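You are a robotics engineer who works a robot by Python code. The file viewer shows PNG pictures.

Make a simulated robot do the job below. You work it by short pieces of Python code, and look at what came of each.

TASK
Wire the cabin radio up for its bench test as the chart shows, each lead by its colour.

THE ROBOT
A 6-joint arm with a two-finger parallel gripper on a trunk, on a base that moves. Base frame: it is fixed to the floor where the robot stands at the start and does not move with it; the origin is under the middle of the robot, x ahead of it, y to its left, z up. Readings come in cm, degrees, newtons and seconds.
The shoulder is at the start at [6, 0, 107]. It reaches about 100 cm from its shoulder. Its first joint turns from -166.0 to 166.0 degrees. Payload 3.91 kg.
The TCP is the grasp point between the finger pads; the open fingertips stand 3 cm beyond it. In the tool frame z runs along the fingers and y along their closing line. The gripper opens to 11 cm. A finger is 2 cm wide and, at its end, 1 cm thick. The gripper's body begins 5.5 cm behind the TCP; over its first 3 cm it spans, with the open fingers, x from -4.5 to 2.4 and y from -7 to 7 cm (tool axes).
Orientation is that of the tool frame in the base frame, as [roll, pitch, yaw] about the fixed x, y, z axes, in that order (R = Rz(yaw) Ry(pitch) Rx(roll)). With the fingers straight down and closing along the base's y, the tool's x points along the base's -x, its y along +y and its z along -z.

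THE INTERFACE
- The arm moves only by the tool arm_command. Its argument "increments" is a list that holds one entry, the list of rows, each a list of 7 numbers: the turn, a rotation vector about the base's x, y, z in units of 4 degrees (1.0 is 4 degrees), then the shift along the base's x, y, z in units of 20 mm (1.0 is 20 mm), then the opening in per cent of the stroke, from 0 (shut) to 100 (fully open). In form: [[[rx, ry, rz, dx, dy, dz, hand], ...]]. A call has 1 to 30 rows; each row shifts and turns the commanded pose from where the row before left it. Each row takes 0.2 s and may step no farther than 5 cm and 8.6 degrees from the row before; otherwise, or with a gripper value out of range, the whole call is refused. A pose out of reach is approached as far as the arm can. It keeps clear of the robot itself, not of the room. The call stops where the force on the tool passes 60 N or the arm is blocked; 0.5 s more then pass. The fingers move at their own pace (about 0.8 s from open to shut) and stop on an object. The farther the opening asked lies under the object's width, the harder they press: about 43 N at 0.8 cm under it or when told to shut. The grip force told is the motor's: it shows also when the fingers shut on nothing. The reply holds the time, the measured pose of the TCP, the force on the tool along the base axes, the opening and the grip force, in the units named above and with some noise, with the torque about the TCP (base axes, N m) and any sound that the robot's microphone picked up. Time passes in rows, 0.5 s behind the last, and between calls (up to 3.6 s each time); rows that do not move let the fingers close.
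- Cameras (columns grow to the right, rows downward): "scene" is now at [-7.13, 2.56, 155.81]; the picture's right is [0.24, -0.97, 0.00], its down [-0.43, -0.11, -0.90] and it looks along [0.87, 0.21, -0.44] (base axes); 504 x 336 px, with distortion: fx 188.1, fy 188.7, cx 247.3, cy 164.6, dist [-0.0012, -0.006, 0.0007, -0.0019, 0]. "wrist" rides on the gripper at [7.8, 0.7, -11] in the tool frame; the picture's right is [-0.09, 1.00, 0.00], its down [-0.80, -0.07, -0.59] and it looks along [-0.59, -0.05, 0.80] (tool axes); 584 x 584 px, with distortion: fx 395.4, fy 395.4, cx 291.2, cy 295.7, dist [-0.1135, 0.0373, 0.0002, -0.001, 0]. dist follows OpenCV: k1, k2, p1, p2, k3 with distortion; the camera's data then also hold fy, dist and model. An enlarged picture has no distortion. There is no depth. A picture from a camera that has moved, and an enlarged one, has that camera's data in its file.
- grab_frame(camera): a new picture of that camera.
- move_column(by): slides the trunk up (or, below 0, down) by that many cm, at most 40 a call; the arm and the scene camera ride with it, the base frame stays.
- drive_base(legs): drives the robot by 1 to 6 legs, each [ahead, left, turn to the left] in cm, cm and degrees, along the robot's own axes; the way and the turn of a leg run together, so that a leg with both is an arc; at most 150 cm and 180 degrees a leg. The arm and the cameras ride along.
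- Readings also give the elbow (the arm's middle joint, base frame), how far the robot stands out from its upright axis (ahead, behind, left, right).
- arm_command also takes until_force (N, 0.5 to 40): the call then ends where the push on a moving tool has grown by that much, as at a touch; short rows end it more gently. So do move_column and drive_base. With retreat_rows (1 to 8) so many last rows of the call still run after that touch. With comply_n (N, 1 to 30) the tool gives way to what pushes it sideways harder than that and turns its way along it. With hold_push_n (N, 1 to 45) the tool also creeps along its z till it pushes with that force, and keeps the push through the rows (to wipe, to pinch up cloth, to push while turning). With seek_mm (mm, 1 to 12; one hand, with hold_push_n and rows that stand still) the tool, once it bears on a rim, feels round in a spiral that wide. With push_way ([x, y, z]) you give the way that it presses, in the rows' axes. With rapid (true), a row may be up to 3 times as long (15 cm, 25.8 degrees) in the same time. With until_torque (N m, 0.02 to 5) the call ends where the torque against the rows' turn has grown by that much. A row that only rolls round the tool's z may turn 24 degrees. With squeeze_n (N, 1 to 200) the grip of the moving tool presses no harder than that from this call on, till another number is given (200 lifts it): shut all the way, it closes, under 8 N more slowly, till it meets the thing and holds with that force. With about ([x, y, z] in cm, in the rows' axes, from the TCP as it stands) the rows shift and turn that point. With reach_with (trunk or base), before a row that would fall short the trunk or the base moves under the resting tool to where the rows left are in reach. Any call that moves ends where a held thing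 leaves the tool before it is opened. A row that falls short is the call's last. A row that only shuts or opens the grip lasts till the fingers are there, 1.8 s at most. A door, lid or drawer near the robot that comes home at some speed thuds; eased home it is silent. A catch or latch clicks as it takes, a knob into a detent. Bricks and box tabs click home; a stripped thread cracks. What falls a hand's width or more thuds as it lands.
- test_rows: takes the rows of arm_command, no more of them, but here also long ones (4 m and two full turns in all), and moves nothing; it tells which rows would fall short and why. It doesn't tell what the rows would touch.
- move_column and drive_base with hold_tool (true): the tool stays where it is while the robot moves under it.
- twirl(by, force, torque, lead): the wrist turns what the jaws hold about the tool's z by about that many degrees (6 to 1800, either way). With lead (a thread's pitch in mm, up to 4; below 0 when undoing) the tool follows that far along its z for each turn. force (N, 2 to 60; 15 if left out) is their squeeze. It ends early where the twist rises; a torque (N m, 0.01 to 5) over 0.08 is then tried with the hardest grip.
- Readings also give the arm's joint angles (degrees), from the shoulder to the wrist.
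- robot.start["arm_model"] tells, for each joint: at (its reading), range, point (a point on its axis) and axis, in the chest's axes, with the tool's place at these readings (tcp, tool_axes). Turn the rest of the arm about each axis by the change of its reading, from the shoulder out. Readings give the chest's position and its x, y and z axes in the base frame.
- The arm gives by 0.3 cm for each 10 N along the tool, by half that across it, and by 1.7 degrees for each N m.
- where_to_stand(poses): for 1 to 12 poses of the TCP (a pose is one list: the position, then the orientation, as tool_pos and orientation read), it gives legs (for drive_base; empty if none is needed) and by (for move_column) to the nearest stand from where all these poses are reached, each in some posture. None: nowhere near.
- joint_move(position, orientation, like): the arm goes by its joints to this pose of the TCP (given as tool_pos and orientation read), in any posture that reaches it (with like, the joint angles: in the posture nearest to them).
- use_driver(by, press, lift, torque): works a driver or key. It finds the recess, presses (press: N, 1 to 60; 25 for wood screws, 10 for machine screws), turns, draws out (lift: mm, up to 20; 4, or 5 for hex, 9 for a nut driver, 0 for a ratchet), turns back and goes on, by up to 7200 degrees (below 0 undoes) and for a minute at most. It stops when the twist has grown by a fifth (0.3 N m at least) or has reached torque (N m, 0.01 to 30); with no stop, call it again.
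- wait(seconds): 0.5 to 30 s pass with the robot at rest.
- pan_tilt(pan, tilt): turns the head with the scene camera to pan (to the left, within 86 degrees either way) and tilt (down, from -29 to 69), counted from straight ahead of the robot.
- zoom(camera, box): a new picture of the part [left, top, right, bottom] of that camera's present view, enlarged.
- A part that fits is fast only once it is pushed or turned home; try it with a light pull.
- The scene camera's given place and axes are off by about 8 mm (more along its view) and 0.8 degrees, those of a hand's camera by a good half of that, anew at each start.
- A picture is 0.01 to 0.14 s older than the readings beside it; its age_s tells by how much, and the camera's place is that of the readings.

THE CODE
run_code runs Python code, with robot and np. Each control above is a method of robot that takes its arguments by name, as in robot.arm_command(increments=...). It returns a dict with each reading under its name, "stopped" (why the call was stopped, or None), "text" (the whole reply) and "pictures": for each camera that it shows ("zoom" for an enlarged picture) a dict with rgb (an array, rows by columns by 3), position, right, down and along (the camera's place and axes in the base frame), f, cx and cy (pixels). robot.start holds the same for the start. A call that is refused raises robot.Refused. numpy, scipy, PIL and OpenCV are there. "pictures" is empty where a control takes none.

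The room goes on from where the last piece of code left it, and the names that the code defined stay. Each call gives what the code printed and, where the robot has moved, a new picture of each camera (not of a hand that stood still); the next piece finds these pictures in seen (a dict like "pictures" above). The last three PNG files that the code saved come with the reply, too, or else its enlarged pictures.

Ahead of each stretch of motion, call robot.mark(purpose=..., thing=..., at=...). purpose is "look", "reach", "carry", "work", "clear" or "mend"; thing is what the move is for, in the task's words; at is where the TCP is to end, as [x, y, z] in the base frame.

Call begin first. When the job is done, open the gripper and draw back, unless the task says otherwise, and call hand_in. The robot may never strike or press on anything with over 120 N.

Request:
begin()

```text
The code runs in /workdir/runs/start0.
clock: 0.0
tool_pos: [37.35, 32.06, 124.82]
orientation: [-179.8, 0.0, -179.9]
contact_force: [-0.2, 0.3, -0.2]
ft_torque: [0.0, -0.05, -0.01]
finger_gap: 10.99
grip_force: 0.1
joint angles: [-54.1, 17.5, 0.0, 71.1, 0.0, 91.3, 54.1]
elbow: [10.94, 6.69, 149.24]
trunk travel left (down, up): [-48.5, 5.5]
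robot x, y, heading: [-0.08, 0.2, -0.1]
stands out: [42.3, 28.0, 40.5, 28.0]
chest position: [0.04, 0.19, 107.06]
chest axes: [[1.0, 0.0, -0.0003], [0.0, 1.0, -0.001], [0.0003, 0.001, 1.0]]
head pan, tilt: [13.8, 26.4]
at 0 s; pictures: scene, wrist
```

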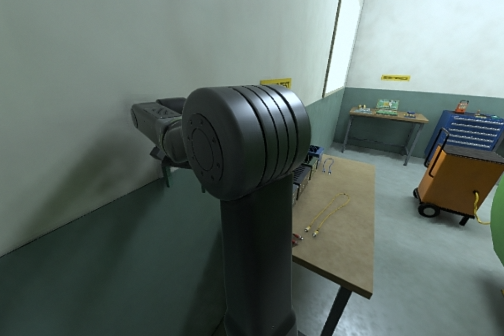

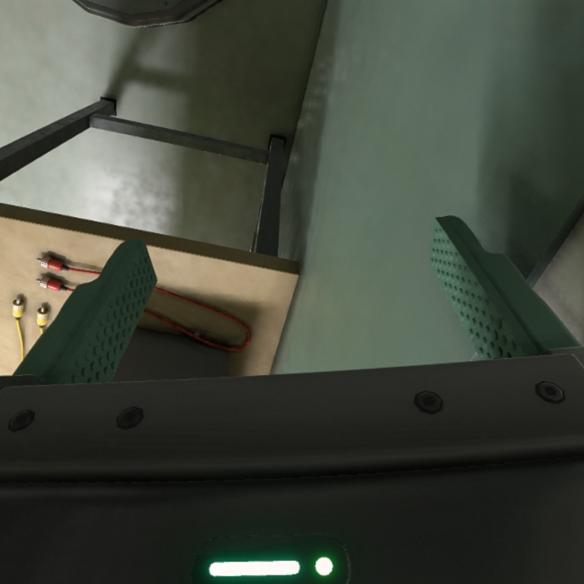

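```python
print(robot.start.keys())
print(robot.start['arm_model'])
for k,v in robot.start['pictures'].items():
    print(k,{a:b for a,b in v.items() if a!='rgb'})
z=robot.zoom(camera='scene',box=[270,130,400,260])
z2=robot.zoom(camera='wrist',box=[0,190,300,400])
z3=robot.zoom(camera='scene',box=[240,60,330,110])
```

```text
dict_keys(['stopped', 'text', 'clock', 'tool_pos', 'orientation', 'contact_force', 'ft_torque', 'finger_gap', 'grip_force', 'joint angles', 'elbow', 'trunk travel left (down, up)', 'robot x, y, heading', 'stands out', 'chest position', 'chest axes', 'head pan, tilt', 'pictures', 'arm_model'])
{'at': [-54.06, 17.54, 0.0, 71.13, 0.0, 91.33, 54.06], 'range': [[-164.0, 164.0], [-84.0, 118.0], [0.0, 0.0], [2.0, 152.0], [-164.0, 164.0], [-115.0, 115.0], [-172.0, 172.0]], 'point': [[5.97, -0.09, -17.99], [5.97, -0.1, 0.01], [8.25, 3.03, 12.32], [10.77, 6.49, 42.53], [17.6, 15.91, 37.81], [37.23, 31.9, 38.4], [37.23, 31.91, 31.4]], 'axis': [[0.0003, 0.001, -1.0], [-0.8096, 0.587, 0.0003], [0.0, 0.0, 0.0], [-0.8096, 0.587, 0.0003], [0.5868, 0.8093, 0.0242], [-0.8096, 0.587, 0.0003], [0.0003, 0.001, -1.0]], 'slides': [False, False, False, False, False, False, False], 'tcp': [37.24, 31.92, 17.9], 'tool_axes': [[-1.0, 0.0001, -0.0003], [0.0001, 1.0, 0.001], [0.0003, 0.001, -1.0]]}
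scene {'position': array([ -7.13,   2.56, 155.81]), 'right': array([ 2.384e-01, -9.712e-01,  9.000e-04]), 'down': array([-0.4314, -0.1067, -0.8958]), 'along': array([ 0.8701,  0.2132, -0.4444]), 'f': 188.1, 'cx': 247.3, 'cy': 164.6, 'fy': 188.7, 'dist': array([-0.0012, -0.006 ,  0.0007, -0.0019,  0.    ]), 'model': 'radial', 'age_s': 0.097}
wrist {'position': array([ 29.53,  32.87, 135.72]), 'right': array([ 0.0884,  0.9961, -0.0023]), 'down': array([ 0.8009, -0.0697,  0.5948]), 'along': array([ 0.5923, -0.0544, -0.8039]), 'f': 395.4, 'cx': 291.2, 'cy': 295.7, 'fy': 395.4, 'dist': array([-0.1135,  0.0373,  0.0002, -0.001 ,  0.    ]), 'model': 'radial', 'age_s': 0.078}
at 0 s; pictures: 002_zoom.png, 003_zoom.png, 004_zoom.png
```

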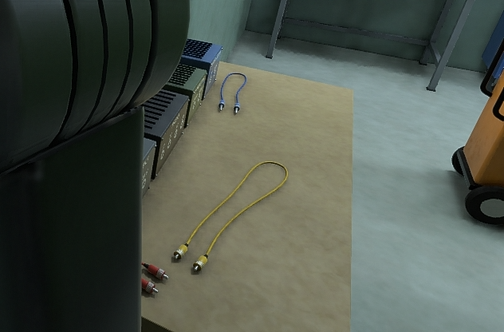

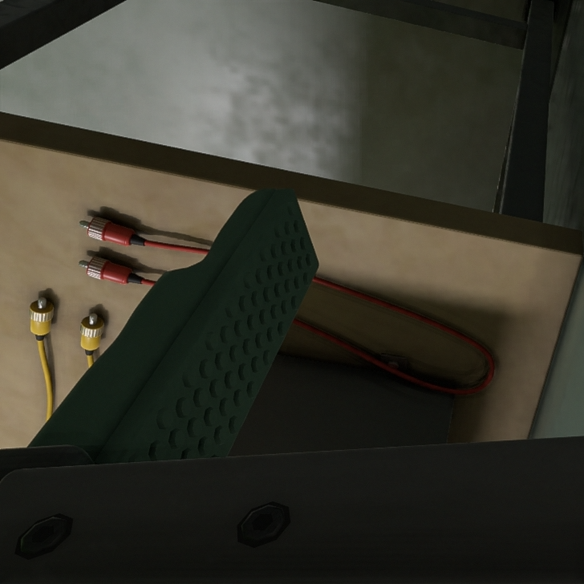

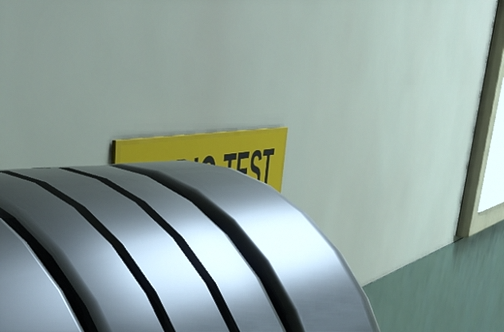

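```python
import cv2
from PIL import Image
from scipy.spatial.transform import Rotation as Rot
np.set_printoptions(precision=2,suppress=True,linewidth=150)
def K(p):
    return np.array([[p['f'],0,p['cx']],[0,p.get('fy',p['f']),p['cy']],[0,0,1.]])
def ray(p,u,v):
    d=p.get('dist',None)
    if d is not None:
        x,y=cv2.undistortPoints(np.array([[[u,v]]],float),K(p),np.array(d,float))[0,0]
    else:
        x=(u-p['cx'])/p['f'];y=(v-p['cy'])/p.get('fy',p['f'])
    r=x*np.array(p['right'])+y*np.array(p['down'])+np.array(p['along'])
    return np.array(p['position'],float),r/np.linalg.norm(r)
def onz(p,u,v,z):
    o,r=ray(p,u,v);return o+r*(z-o[2])/r[2]
def onplane(p,u,v,P,n):
    o,r=ray(p,u,v);return o+r*np.dot(np.array(P)-o,n)/np.dot(r,n)
def tri(*obs):
    A=np.zeros((3,3));b=np.zeros(3);rs=[]
    for p,u,v in obs:
        o,r=ray(p,u,v);M=np.eye(3)-np.outer(r,r);A+=M;b+=M@o;rs.append((o,M))
    X=np.linalg.solve(A,b)
    return X,[round(float(np.linalg.norm(M@(X-o))),2) for o,M in rs]
def proj(p,X):
    X=np.atleast_2d(np.array(X,float))-p['position']
    c=np.stack([X@p['right'],X@p['down'],X@p['along']],1)
    d=p.get('dist',None)
    d=np.zeros(5) if d is None else np.array(d,float)
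    return cv2.projectPoints(c,np.zeros(3),np.zeros(3),K(p),d)[0][:,0,:].squeeze()
s=z['pictures']['zoom'];w=z2['pictures']['zoom']
print({a:b for a,b in s.items() if a!='rgb'})
print(tri((s,175,259),(w,41,297)))
print(tri((s,195,271),(w,92,312)))
print(tri((s,166,277),(w,83,264)))
print(tri((s,156,291),(w,83,224)))
S=robot.start['pictures']['scene'];W=robot.start['pictures']['wrist']
for h in (75,80,85):
    print(h,[onz(S,*uv,h) for uv in [(372,294),(375,165),(293,256),(325,154)]],onz(W,298,273,h),onz(W,0,216,h))
print(onz(W,107,108,0),onz(W,277,143,0))
print('cart',onz(S,425,217,0),onz(S,465,228,0),onz(S,412,200,0))
```

```text
{'position': array([ -7.13,   2.56, 155.81]), 'right': array([ 0.24, -0.97,  0.  ]), 'down': array([-0.43, -0.11, -0.9 ]), 'along': array([ 0.87,  0.21, -0.44]), 'f': 477.5, 'cx': 27.0, 'cy': 88.4, 'age_s': 0.097}
(array([57.25, -7.74, 93.78]), [0.19, 0.19])
(array([ 65.28, -13.04,  84.26]), [0.47, 0.47])
(array([57.15, -6.85, 89.57]), [0.33, 0.33])
(array([53.77, -5.19, 89.48]), [0.34, 0.34])
75 [array([ 48.55, -36.32,  75.  ]), array([180.13, -79.11,  75.  ]), array([59.03, -4.37, 75.  ]), array([196.84, -35.04,  75.  ])] [69.22 30.46 75.  ] [ 52.53 -20.49  75.  ]
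80 [array([ 45.1 , -33.91,  80.  ]), array([168.54, -74.06,  80.  ]), array([54.93, -3.94, 80.  ]), array([184.22, -32.72,  80.  ])] [65.95 30.66 80.  ] [ 50.64 -16.09  80.  ]
85 [array([ 41.66, -31.51,  85.  ]), array([156.96, -69.01,  85.  ]), array([50.84, -3.51, 85.  ]), array([171.6 , -30.39,  85.  ])] [62.68 30.86 85.  ] [ 48.75 -11.7   85.  ]
[ 48.16 -29.56   0.  ] [65.43 24.6   0.  ]
cart [ 212.22 -164.77    0.  ] [ 201.8  -199.68   -0.  ] [ 247.14 -166.79    0.  ]
at 0 s; pictures: none, as the robot has not moved
```

```python
robot.mark(purpose='look',thing='floor in front of the bench',at=[37.35,32.06,124.82])
r=robot.pan_tilt(pan=-55,tilt=42)
print(r['text'])
```

```text
clock: 1.8
tool_pos: [37.38, 32.08, 124.81]
orientation: [-179.8, 0.0, -179.9]
contact_force: [-0.8, 0.1, 0.8]
ft_torque: [-0.02, 0.0, 0.01]
finger_gap: 10.99
grip_force: 0.1
joint angles: [-54.0, 17.6, 0.0, 71.1, 0.0, 91.4, 54.1]
elbow: [10.7, 6.96, 149.64]
trunk travel left (down, up): [-48.5, 5.5]
robot x, y, heading: [-0.08, 0.2, -0.1]
stands out: [42.3, 28.0, 40.6, 28.0]
chest position: [0.04, 0.19, 107.06]
chest axes: [[1.0, 0.0, -0.0003], [0.0, 1.0, -0.0009], [0.0003, 0.0009, 1.0]]
head pan, tilt: [-54.9, 41.9]
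at 2 s; pictures: scene, wrist
```

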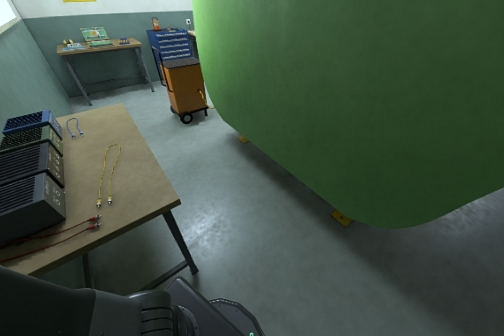

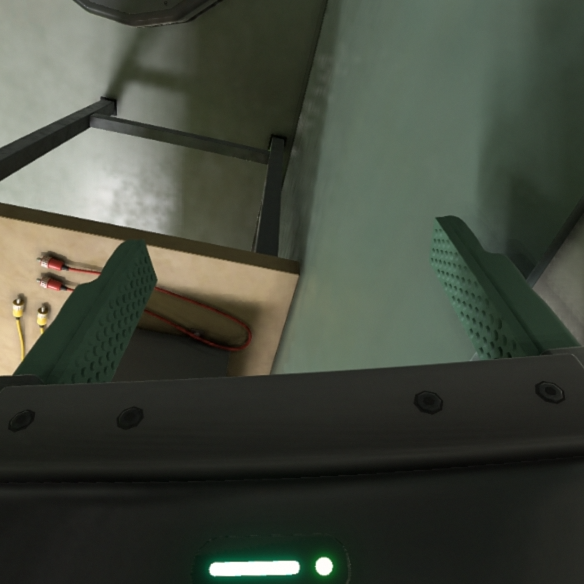

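```python
S2=seen['scene']
print({a:b for a,b in S2.items() if a!='rgb'})
for uv in [(346,227),(331,215),(243,143),(195,273),(188,122)]:
    print(uv,onz(S2,*uv,0))
for uv in [(180,200),(122,104),(0,290)]:
    print(uv,onz(S2,*uv,88))
a=robot.zoom(camera='scene',box=[0,100,190,250])
b=robot.zoom(camera='scene',box=[170,0,504,250])
Image.fromarray(S2['rgb']).resize((1512,1008),Image.LANCZOS).save('s2.png')
Image.fromarray(a['pictures']['zoom']['rgb']).save('a.png')
Image.fromarray(b['pictures']['zoom']['rgb']).save('b.png')
```

```text
{'position': array([-11.7 ,  -7.34, 153.19]), 'right': array([-0.82, -0.57,  0.  ]), 'down': array([-0.38,  0.55, -0.74]), 'along': array([ 0.43, -0.61, -0.67]), 'f': 188.1, 'cx': 247.3, 'cy': 164.6, 'fy': 188.7, 'dist': array([-0.  , -0.01,  0.  , -0.  ,  0.  ]), 'model': 'radial', 'age_s': 0.1}
(346, 227) [ -33.67 -129.96    0.  ]
(331, 215) [ -18.87 -134.67    0.  ]
(243, 143) [ 117.24 -180.68    0.  ]
(195, 273) [ 48.98 -26.49   0.  ]
(188, 122) [ 224.87 -176.51   -0.  ]
(180, 200) [ 40.6  -31.74  88.  ]
(122, 104) [154.9 -68.6  88. ]
(0, 290) [58.6  22.44 88.  ]
at 2 s; pictures: s2.png, a.png, b.png
```

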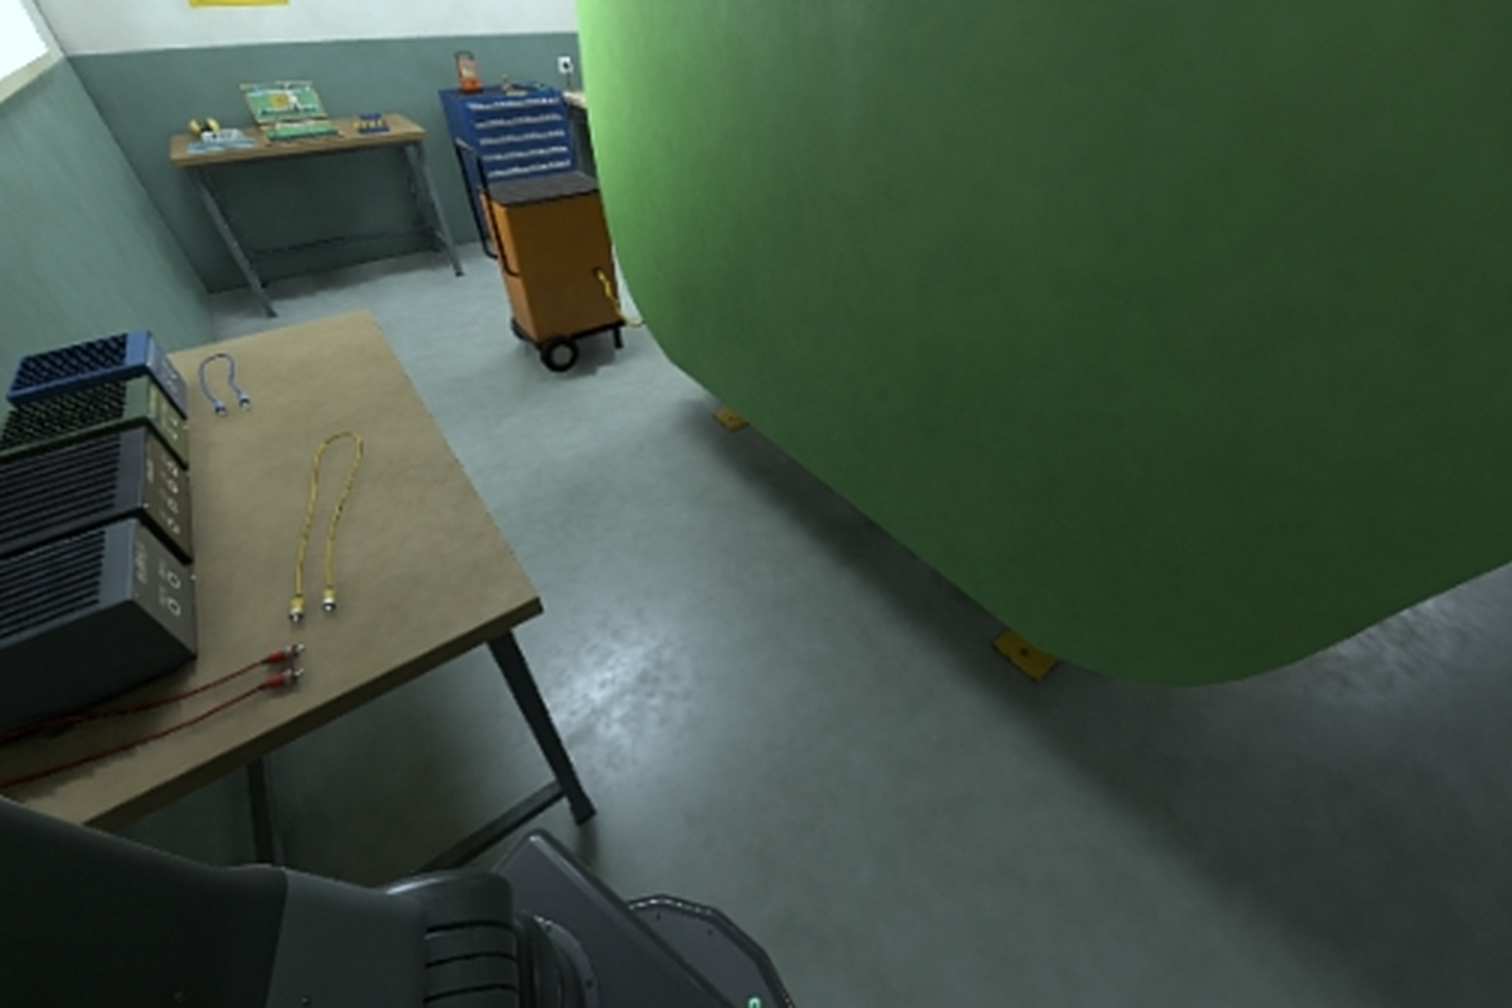

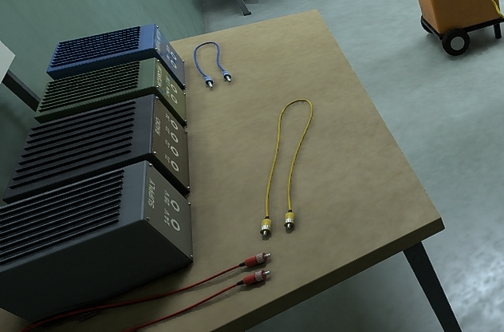

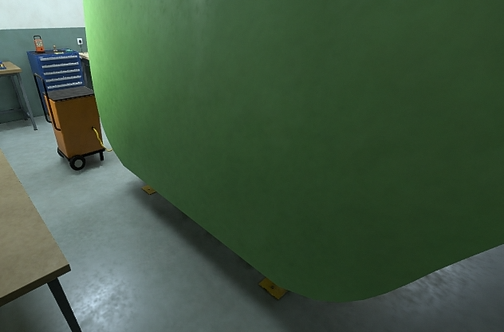

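```python
ang=np.radians(-17.9)
U=np.array([np.cos(ang),np.sin(ang),0]);N=np.array([-np.sin(ang),np.cos(ang),0]);Z=np.array([0,0,1.])
B=np.stack([U,N,Z])
def tb(X): return B@np.array(X,float)
def fb(x): return B.T@np.array(x,float)
for uv in [(192,0),(196,40),(204,80),(212,105),(222,120),(280,167),(340,212),(395,228),(450,211),(503,187)]:
    o,r=ray(S2,*uv);ob,rb=tb(o),tb(r)
    print(uv,rb,[ (ob+rb*(n-ob[1])/rb[1]) for n in (-100,-115,-130)])
A=a['pictures']['zoom']
for nm,uv in dict(sup_l=(193,262),sup_r=(190,196),rad_r=(187,126),w_r=(186,88),l_r=(184,66),y1=(266,228),y2=(290,222),r1=(256,260),r2=(256,277),b1=(208,81),b2=(227,77),yl=(303,101),bl=(208,43)).items():
    print(nm,tb(onz(A,*uv,88.5)))
print(tri((s,175,259),(A,266,238)),tri((w,41,297),(A,266,238)))
print(tri((w,83,264),(A,270,256)),tri((w,83,224),(A,270,273)))
print(tri((S,372,294),(S2,180.5,203.5)))
```

```text
(192, 0) [ 0.91 -0.42 -0.01] [array([ 186.79, -100.  ,  150.92]), array([ 219.62, -115.  ,  150.54]), array([ 252.44, -130.  ,  150.16])]
(196, 40) [ 0.9  -0.4  -0.14] [array([ 191.03, -100.  ,  121.72]), array([ 224.56, -115.  ,  116.44]), array([ 258.1 , -130.  ,  111.17])]
(204, 80) [ 0.87 -0.4  -0.3 ] [array([ 186.26, -100.  ,   86.19]), array([ 218.99, -115.  ,   74.95]), array([ 251.72, -130.  ,   63.71])]
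(212, 105) [ 0.82 -0.4  -0.41] [array([ 174.94, -100.  ,   62.38]), array([ 205.77, -115.  ,   47.15]), array([ 236.61, -130.  ,   31.92])]
(222, 120) [ 0.77 -0.42 -0.47] [array([ 155.3 , -100.  ,   52.42]), array([ 182.85, -115.  ,   35.52]), array([ 210.39, -130.  ,   18.62])]
(280, 167) [ 0.48 -0.57 -0.67] [array([  65.21, -100.  ,   49.28]), array([  77.63, -115.  ,   31.85]), array([  90.06, -130.  ,   14.42])]
(340, 212) [ 0.14 -0.65 -0.75] [array([  10.65, -100.  ,   50.29]), array([  13.93, -115.  ,   33.03]), array([  17.2 , -130.  ,   15.77])]
(395, 228) [-0.05 -0.72 -0.7 ] [array([ -14.82, -100.  ,   66.32]), array([ -15.81, -115.  ,   51.75]), array([ -16.81, -130.  ,   37.18])]
(450, 211) [-0.13 -0.81 -0.57] [array([ -23.38, -100.  ,   90.96]), array([ -25.82, -115.  ,   80.53]), array([ -28.25, -130.  ,   70.09])]
(503, 187) [-0.18 -0.88 -0.44] [array([ -27.53, -100.  ,  108.79]), array([ -30.66, -115.  ,  101.34]), array([ -33.78, -130.  ,   93.89])]
sup_l [65.75 21.51 88.5 ]
sup_r [85.14 21.56 88.5 ]
rad_r [113.66  21.61  88.5 ]
w_r [134.39  21.5   88.5 ]
l_r [149.14  21.77  88.5 ]
y1 [66.42 10.1  88.5 ]
y2 [65.24  6.17 88.5 ]
r1 [59.45 12.47 88.5 ]
r2 [55.56 12.87 88.5 ]
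b1 [134.98  16.44  88.5 ]
b2 [134.22  11.95  88.5 ]
yl [108.02  -3.36  88.5 ]
bl [162.06  15.32  88.5 ]
(array([65.61, -9.37, 86.25]), [0.71, 0.71]) (array([58.63, -9.44, 92.58]), [0.34, 0.34])
(array([58.32, -8.11, 88.86]), [0.36, 0.36]) (array([54.89, -6.46, 88.74]), [0.38, 0.38])
(array([ 43.24, -32.62,  82.61]), [0.06, 0.06])
at 2 s; pictures: none, as the robot has not moved
```

```python
def rb_pose(r):
    return np.array(r['robot x, y, heading'],float)
def leg_to(cur,tgt_b,dturn=0):
    # straight/arc leg in robot axes that ends at bench point tgt_b
    T=fb([tgt_b[0],tgt_b[1],0])[:2]-cur[:2]
    h=np.radians(cur[2]);c,s_=np.cos(h),np.sin(h)
    d=np.array([c*T[0]+s_*T[1],-s_*T[0]+c*T[1]])
    th=np.radians(dturn)
    if abs(th)>1e-6:
        V=np.array([[np.sin(th),-(1-np.cos(th))],[1-np.cos(th),np.sin(th)]])/th
        d=np.linalg.solve(V,d)
    return [float(d[0]),float(d[1]),float(dturn)]
cur=rb_pose(r)
L=leg_to(cur,(22,-49));print(L)
robot.mark(purpose='reach',thing='cabin radio bench',at=[37.4+L[0],32+L[1],124.8])
r=robot.drive_base(legs=[L])
print(r['text'])
```

```text
Traceback (most recent call last):
  File "code6", line 13, in <module>
    cur=rb_pose(r)
  File "code6", line 2, in rb_pose
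    return np.array(r['robot x, y, heading'],float)
                    ~^^^^^^^^^^^^^^^^^^^^^^^
IndexError: only integers, slices (`:`), ellipsis (`...`), numpy.newaxis (`None`) and integer or boolean arrays are valid indices
at 2 s; pictures: none, as the robot has not moved
```

```python
cur=np.array([-0.08,0.2,-0.1])
L=leg_to(cur,(22,-49));print(L)
robot.mark(purpose='reach',thing='cabin radio bench',at=[37.4+L[0],32+L[1],124.8])
R_=robot.drive_base(legs=[L])
print(R_['text'])
```

```text
[6.048125640961119, -53.57949702266651, 0.0]
clock: 5.1
tool_pos: [43.27, -23.71, 124.79]
orientation: [-179.9, -0.1, -179.5]
contact_force: [0.7, 0.3, 0.4]
ft_torque: [-0.02, 0.0, -0.04]
finger_gap: 10.99
grip_force: 0.2
joint angles: [-54.0, 17.6, 0.0, 71.1, 0.0, 91.4, 54.0]
elbow: [16.84, -49.37, 149.56]
trunk travel left (down, up): [-48.5, 5.5]
robot x, y, heading: [6.17, -56.17, 0.5]
stands out: [42.3, 28.0, 40.6, 28.0]
chest position: [6.18, -56.0, 107.11]
chest axes: [[1.0, 0.0094, -0.0003], [-0.0094, 1.0, -0.0013], [0.0002, 0.0013, 1.0]]
head pan, tilt: [-54.9, 41.9]
at 5 s; pictures: scene, wrist
```

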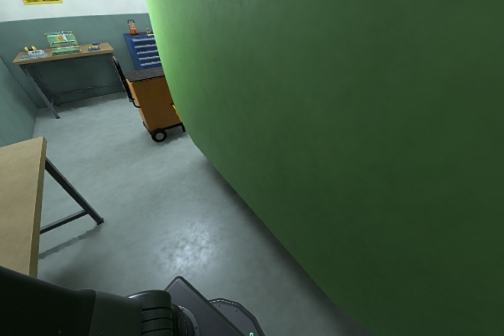

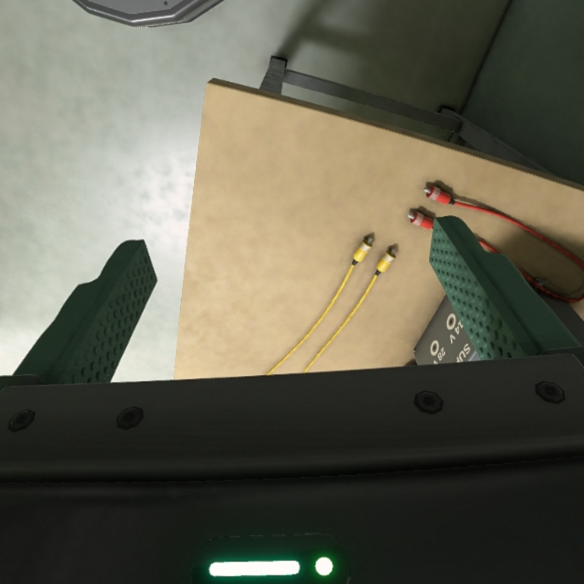

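```python
S3=seen['scene'];W3=seen['wrist']
print(tb([6.17,-56.17,0]))
def edge_rows(p,rows):
    im=p['rgb'].astype(int);out=[]
    for v in rows:
        g=(im[v,:,1]-im[v,:,2]>14)&(im[v,:,1]-im[v,:,0]>12)
        xs=[x for x in range(120,480) if g[x:x+12].all()]
        out.append((xs[0],v))
    return out
for p in (S2,S3):
    print(tb(p['position']))
    for uv in edge_rows(p,range(0,200,20)):
        o,rr=ray(p,*uv);ob,rb=tb(o),tb(rr)
        print(uv,[ (ob+rb*(u-ob[0])/rb[0]) for u in (170,185,200)])
print(tri((S2,122,104),(S3,46,138)))
print(tri((S2,180,199),(W3,208,82)))
print(tri((W,41+0,251),(W3,423,190)))
print('red',tri((w,83,264),(W3,408,211)),tri((w,83,224),(W3,423,190)))
print('yel',tri((w,41,297),(W3,372,235)),tri((w,92,312),(W3,395,246)))
zz=robot.zoom(camera='wrist',box=[340,165,460,285])
zz2=robot.zoom(camera='wrist',box=[400,280,500,380])
```

```text
[ 23.14 -51.55   0.  ]
[ -8.88 -10.58 153.19]
(191, 0) [array([170.  , -91.5 , 151.13]), array([185.  , -98.28, 150.95]), array([ 200.  , -105.07,  150.78])]
(192, 20) [array([170.  , -89.78, 138.81]), array([185.  , -96.42, 137.61]), array([ 200.  , -103.06,  136.4 ])]
(195, 40) [array([170.  , -89.68, 125.11]), array([185.  , -96.32, 122.76]), array([ 200.  , -102.95,  120.4 ])]
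(198, 60) [array([170.  , -89.57, 109.75]), array([185.  , -96.19, 106.11]), array([ 200.  , -102.81,  102.46])]
(204, 80) [array([170.  , -92.55,  91.77]), array([185.  , -99.42,  86.62]), array([ 200.  , -106.3 ,   81.47])]
(210, 100) [array([170.  , -96.04,  70.79]), array([ 185.  , -103.21,   63.88]), array([ 200.  , -110.37,   56.97])]
(223, 120) [array([ 170.  , -109.34,   42.96]), array([ 185.  , -117.63,   33.72]), array([ 200.  , -125.91,   24.48])]
(249, 140) [array([ 170.  , -148.7 ,   -1.84]), array([ 185.  , -160.29,  -14.84]), array([ 200.  , -171.87,  -27.84])]
(274, 160) [array([ 170.  , -206.7 ,  -69.46]), array([ 185.  , -223.14,  -88.13]), array([ 200.  , -239.59, -106.8 ])]
(300, 180) [array([ 170.  , -310.53, -188.08]), array([ 185.  , -335.68, -216.7 ]), array([ 200.  , -360.83, -245.32])]
[ 14.38 -62.14 153.19]
(145, 0) [array([ 170.  , -101.51,  151.75]), array([ 185.  , -105.3 ,  151.61]), array([ 200.  , -109.1 ,  151.47])]
(149, 20) [array([ 170.  , -100.69,  142.13]), array([ 185.  , -104.4 ,  141.06]), array([ 200.  , -108.12,  139.99])]
(155, 40) [array([ 170.  , -101.02,  131.4 ]), array([ 185.  , -104.77,  129.3 ]), array([ 200.  , -108.51,  127.2 ])]
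(160, 60) [array([ 170.  , -100.7 ,  119.45]), array([ 185.  , -104.42,  116.19]), array([ 200.  , -108.14,  112.94])]
(166, 80) [array([ 170.  , -101.05,  105.83]), array([ 185.  , -104.8 ,  101.26]), array([ 200.  , -108.55,   96.69])]
(173, 100) [array([ 170.  , -102.22,   90.02]), array([ 185.  , -106.08,   83.93]), array([ 200.  , -109.94,   77.85])]
(181, 120) [array([ 170.  , -104.43,   71.31]), array([ 185.  , -108.5 ,   63.42]), array([ 200.  , -112.58,   55.53])]
(192, 140) [array([ 170.  , -109.93,   47.85]), array([ 185.  , -114.53,   37.7 ]), array([ 200.  , -119.14,   27.54])]
(209, 160) [array([ 170.  , -123.62,   15.21]), array([ 185.  , -129.55,    1.91]), array([ 200.  , -135.47,  -11.39])]
(226, 180) [array([ 170.  , -142.2 ,  -29.04]), array([ 185.  , -149.92,  -46.61]), array([ 200.  , -157.63,  -64.17])]
(array([159.75, -70.49,  85.56]), [0.51, 0.51])
(array([ 40.65, -32.26,  88.43]), [0.32, 0.32])
(array([55.23, -7.32, 86.09]), [0.64, 0.64])
red (array([58.66, -9.19, 87.12]), [0.28, 0.28]) (array([55.46, -7.51, 87.06]), [0.05, 0.05])
yel (array([ 61.55, -14.03,  87.47]), [0.09, 0.09]) (array([ 63.57, -10.68,  87.33]), [0.07, 0.07])
at 5 s; pictures: 011_zoom.png, 012_zoom.png
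```

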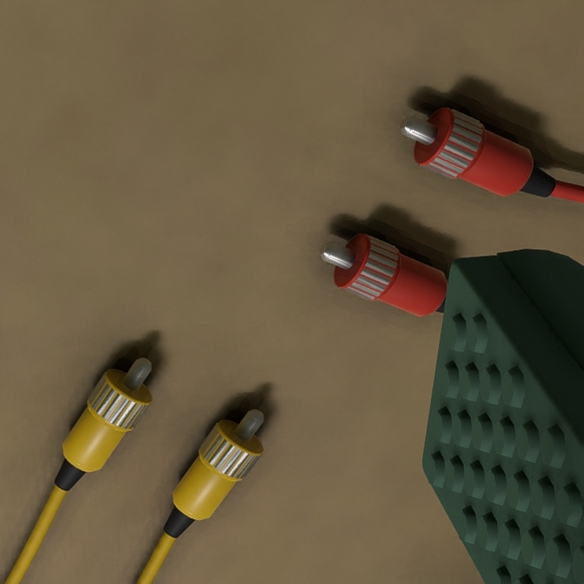

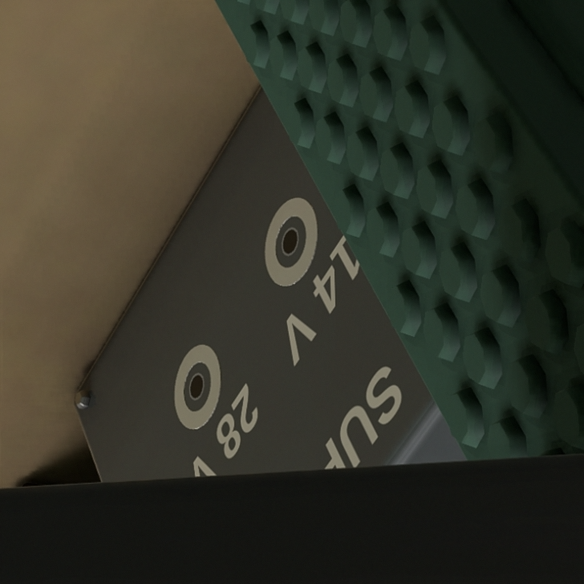

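```python
cur=rb_pose(R_)
L=leg_to(cur,(58,-53),30);print(L)
robot.mark(purpose='reach',thing='cabin radio bench',at=[55,-25,124.8])
R_=robot.drive_base(legs=[L])
print(R_['text']);print(tb([*rb_pose(R_)[:2],0]))
```

```text
[28.63688080375305, -20.633732203557052, 30.0]
clock: 7.7
tool_pos: [55.25, -22.11, 124.87]
orientation: [-179.8, 0.0, -150.1]
contact_force: [-0.9, -0.9, -0.1]
ft_torque: [0.0, -0.01, 0.01]
finger_gap: 10.99
grip_force: 0.0
joint angles: [-54.0, 17.6, 0.0, 71.1, 0.0, 91.4, 54.0]
elbow: [45.07, -57.85, 149.34]
trunk travel left (down, up): [-48.5, 5.5]
robot x, y, heading: [38.74, -68.7, 30.3]
stands out: [42.4, 28.0, 40.6, 28.0]
chest position: [38.88, -68.53, 107.0]
chest axes: [[0.8671, 0.4981, -0.0004], [-0.4981, 0.8671, -0.0009], [-0.0001, 0.0009, 1.0]]
head pan, tilt: [-54.9, 41.9]
[ 57.98 -53.47   0.  ]
at 8 s; pictures: scene, wrist
```

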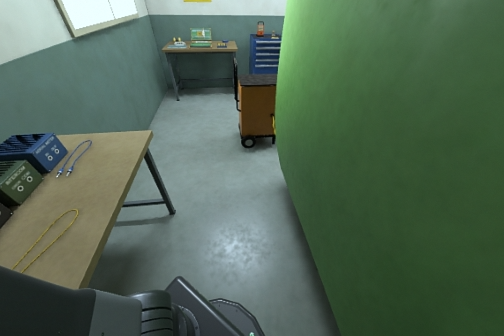

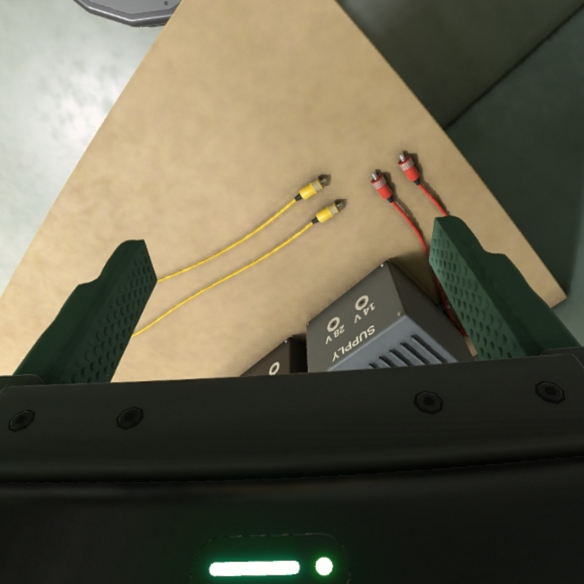

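```python
S4=seen['scene'];W4=seen['wrist']
W4z=robot.zoom(camera='wrist',box=[290,130,440,280])['pictures']['zoom']
W4z2=robot.zoom(camera='wrist',box=[290,250,420,380])['pictures']['zoom']
S4z=robot.zoom(camera='scene',box=[0,125,120,205])['pictures']['zoom']
cur=rb_pose(R_)
L=leg_to(cur,(100,-53),72.1-cur[2]);print(L)
robot.mark(purpose='reach',thing='cabin radio bench',at=[60,-36,124.8])
R_=robot.drive_base(legs=[L])
print(tb([*rb_pose(R_)[:2],0]))
robot.mark(purpose='look',thing='chart and units',at=R_['tool_pos'])
R_=robot.pan_tilt(pan=-5,tilt=30)
print(R_['text'])
```

```text
[15.774351692951578, -39.96882323061909, 41.8]
[ 99.87 -52.54   0.  ]
clock: 12.0
tool_pos: [59.57, -35.28, 124.8]
orientation: [-180.0, 0.0, -107.7]
contact_force: [0.6, 0.7, 0.9]
ft_torque: [0.0, 0.03, 0.02]
finger_gap: 10.99
grip_force: 0.2
joint angles: [-54.0, 17.6, 0.0, 71.1, 0.0, 91.4, 54.1]
elbow: [75.81, -68.23, 149.65]
trunk travel left (down, up): [-48.5, 5.5]
robot x, y, heading: [78.91, -80.69, 72.4]
stands out: [42.3, 28.0, 40.6, 28.0]
chest position: [78.73, -80.66, 107.05]
chest axes: [[0.3034, 0.9529, -0.0003], [-0.9529, 0.3034, -0.001], [-0.0008, 0.0006, 1.0]]
head pan, tilt: [-4.9, 29.9]
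at 12 s; pictures: scene, wrist, 015_zoom.png, 016_zoom.png, 017_zoom.png
```

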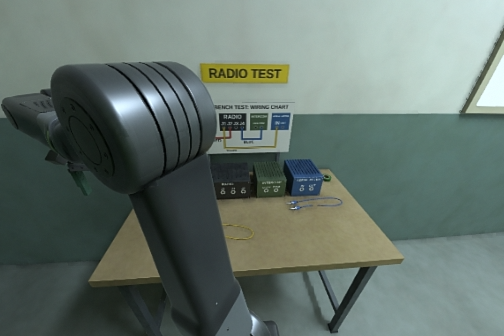

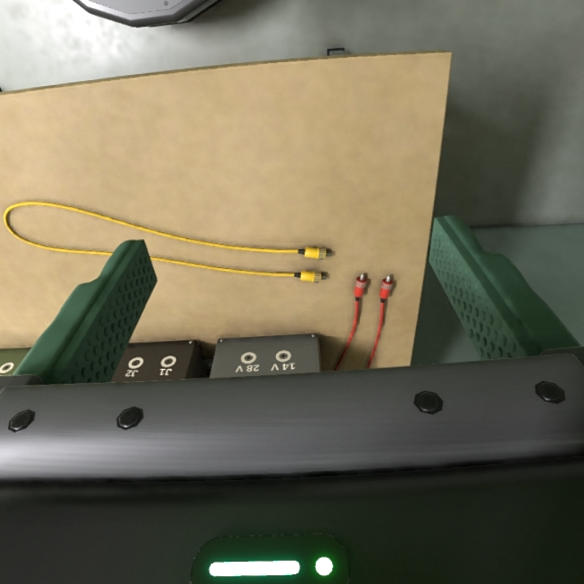

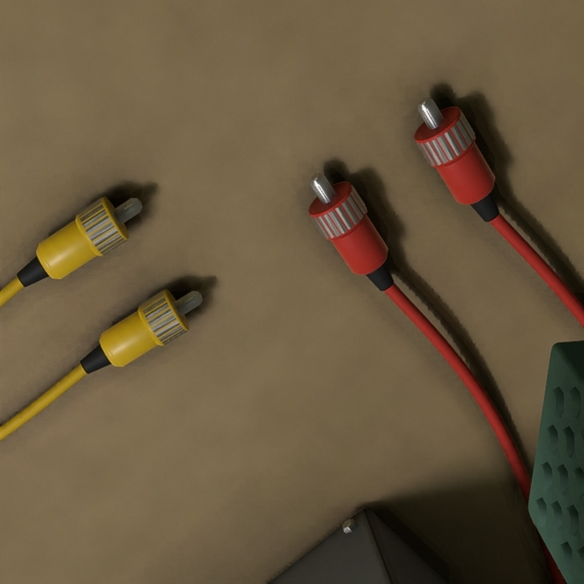

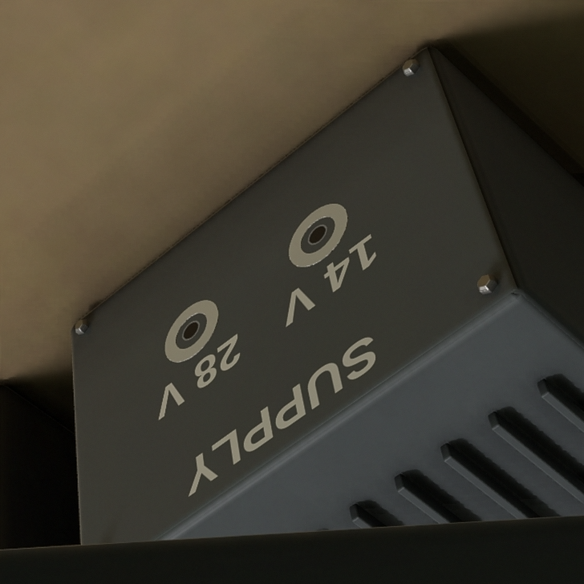

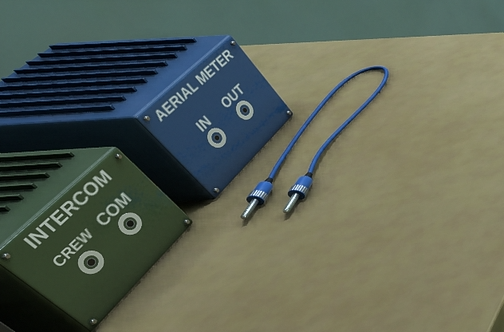

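```python
S5=seen['scene'];W5=seen['wrist']
def zm(cam,box,name=None,scale=2):
    p=robot.zoom(camera=cam,box=box)['pictures']['zoom']
    if name:
        im=Image.fromarray(p['rgb']);im.resize((int(im.width*scale),int(im.height*scale)),Image.LANCZOS).save(name)
    return p
S5a=zm('scene',[205,97,300,160],'a.png')
S5b=zm('scene',[208,150,292,206],'b.png')
S5c=zm('scene',[270,160,354,216],'c.png')
```

```text
at 12 s; pictures: a.png, b.png, c.png
```

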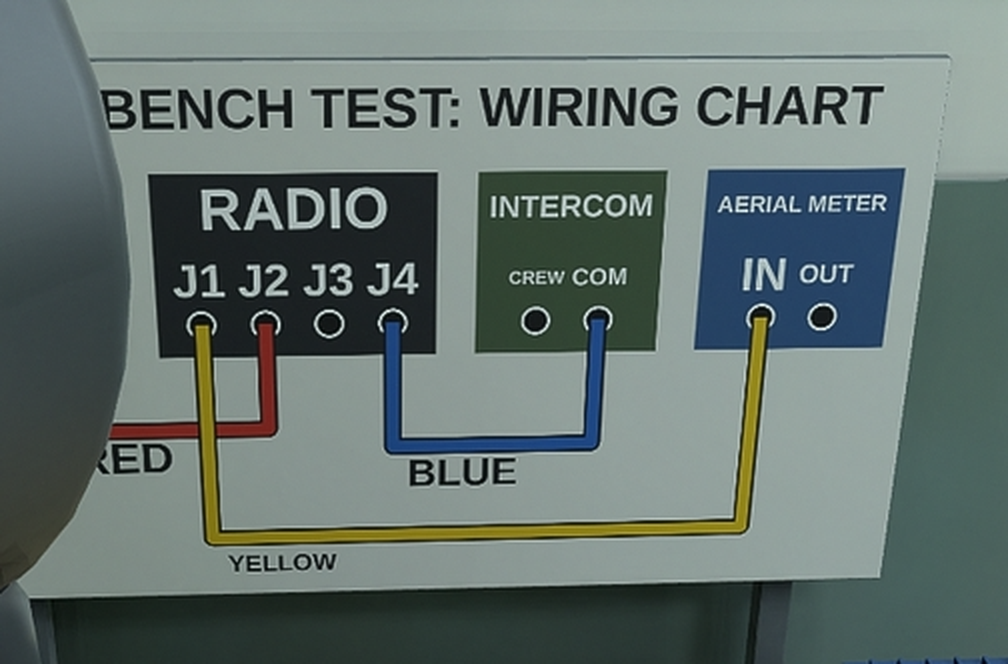

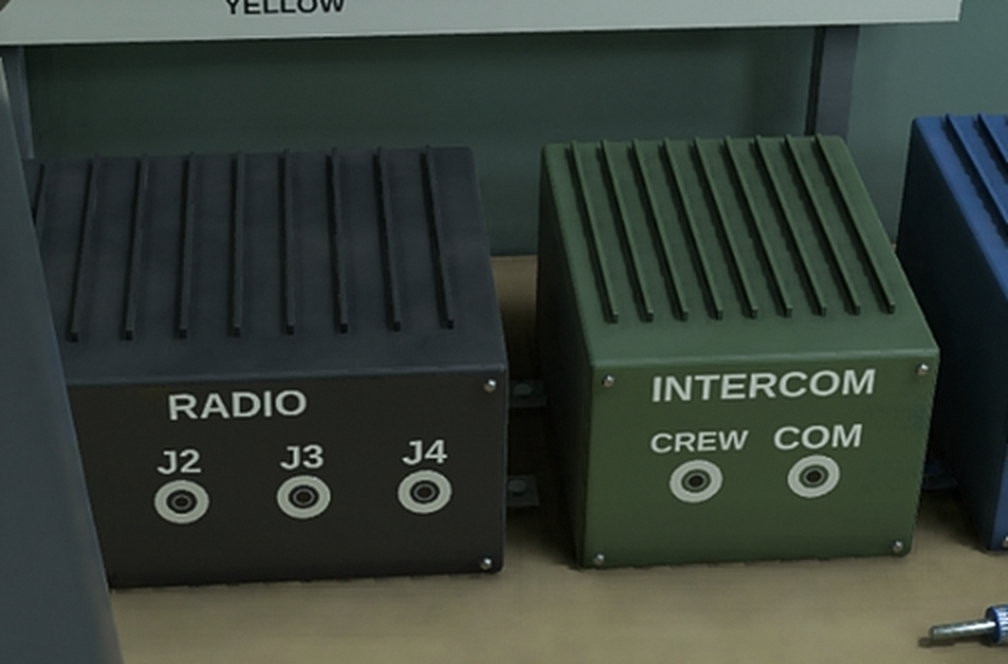

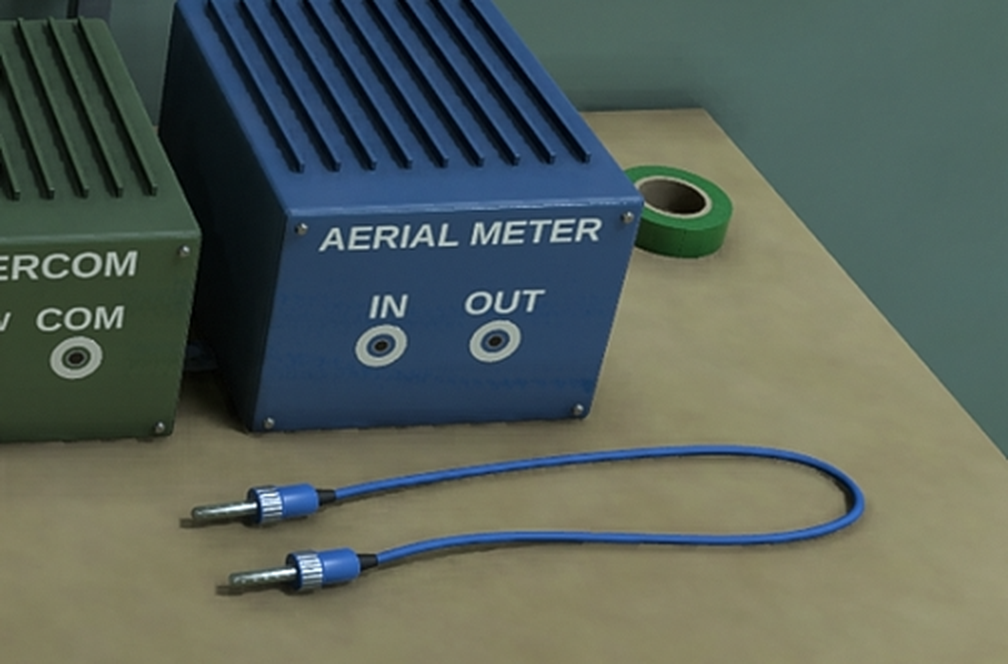

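```python
W5a=zm('wrist',[290,225,400,335],'a.png',1.7)
W5b=zm('wrist',[205,300,325,420],'b.png',1.7)
W5c=zm('wrist',[100,300,220,420],'c.png',1.7)
```

```text
at 12 s; pictures: a.png, b.png, c.png
```

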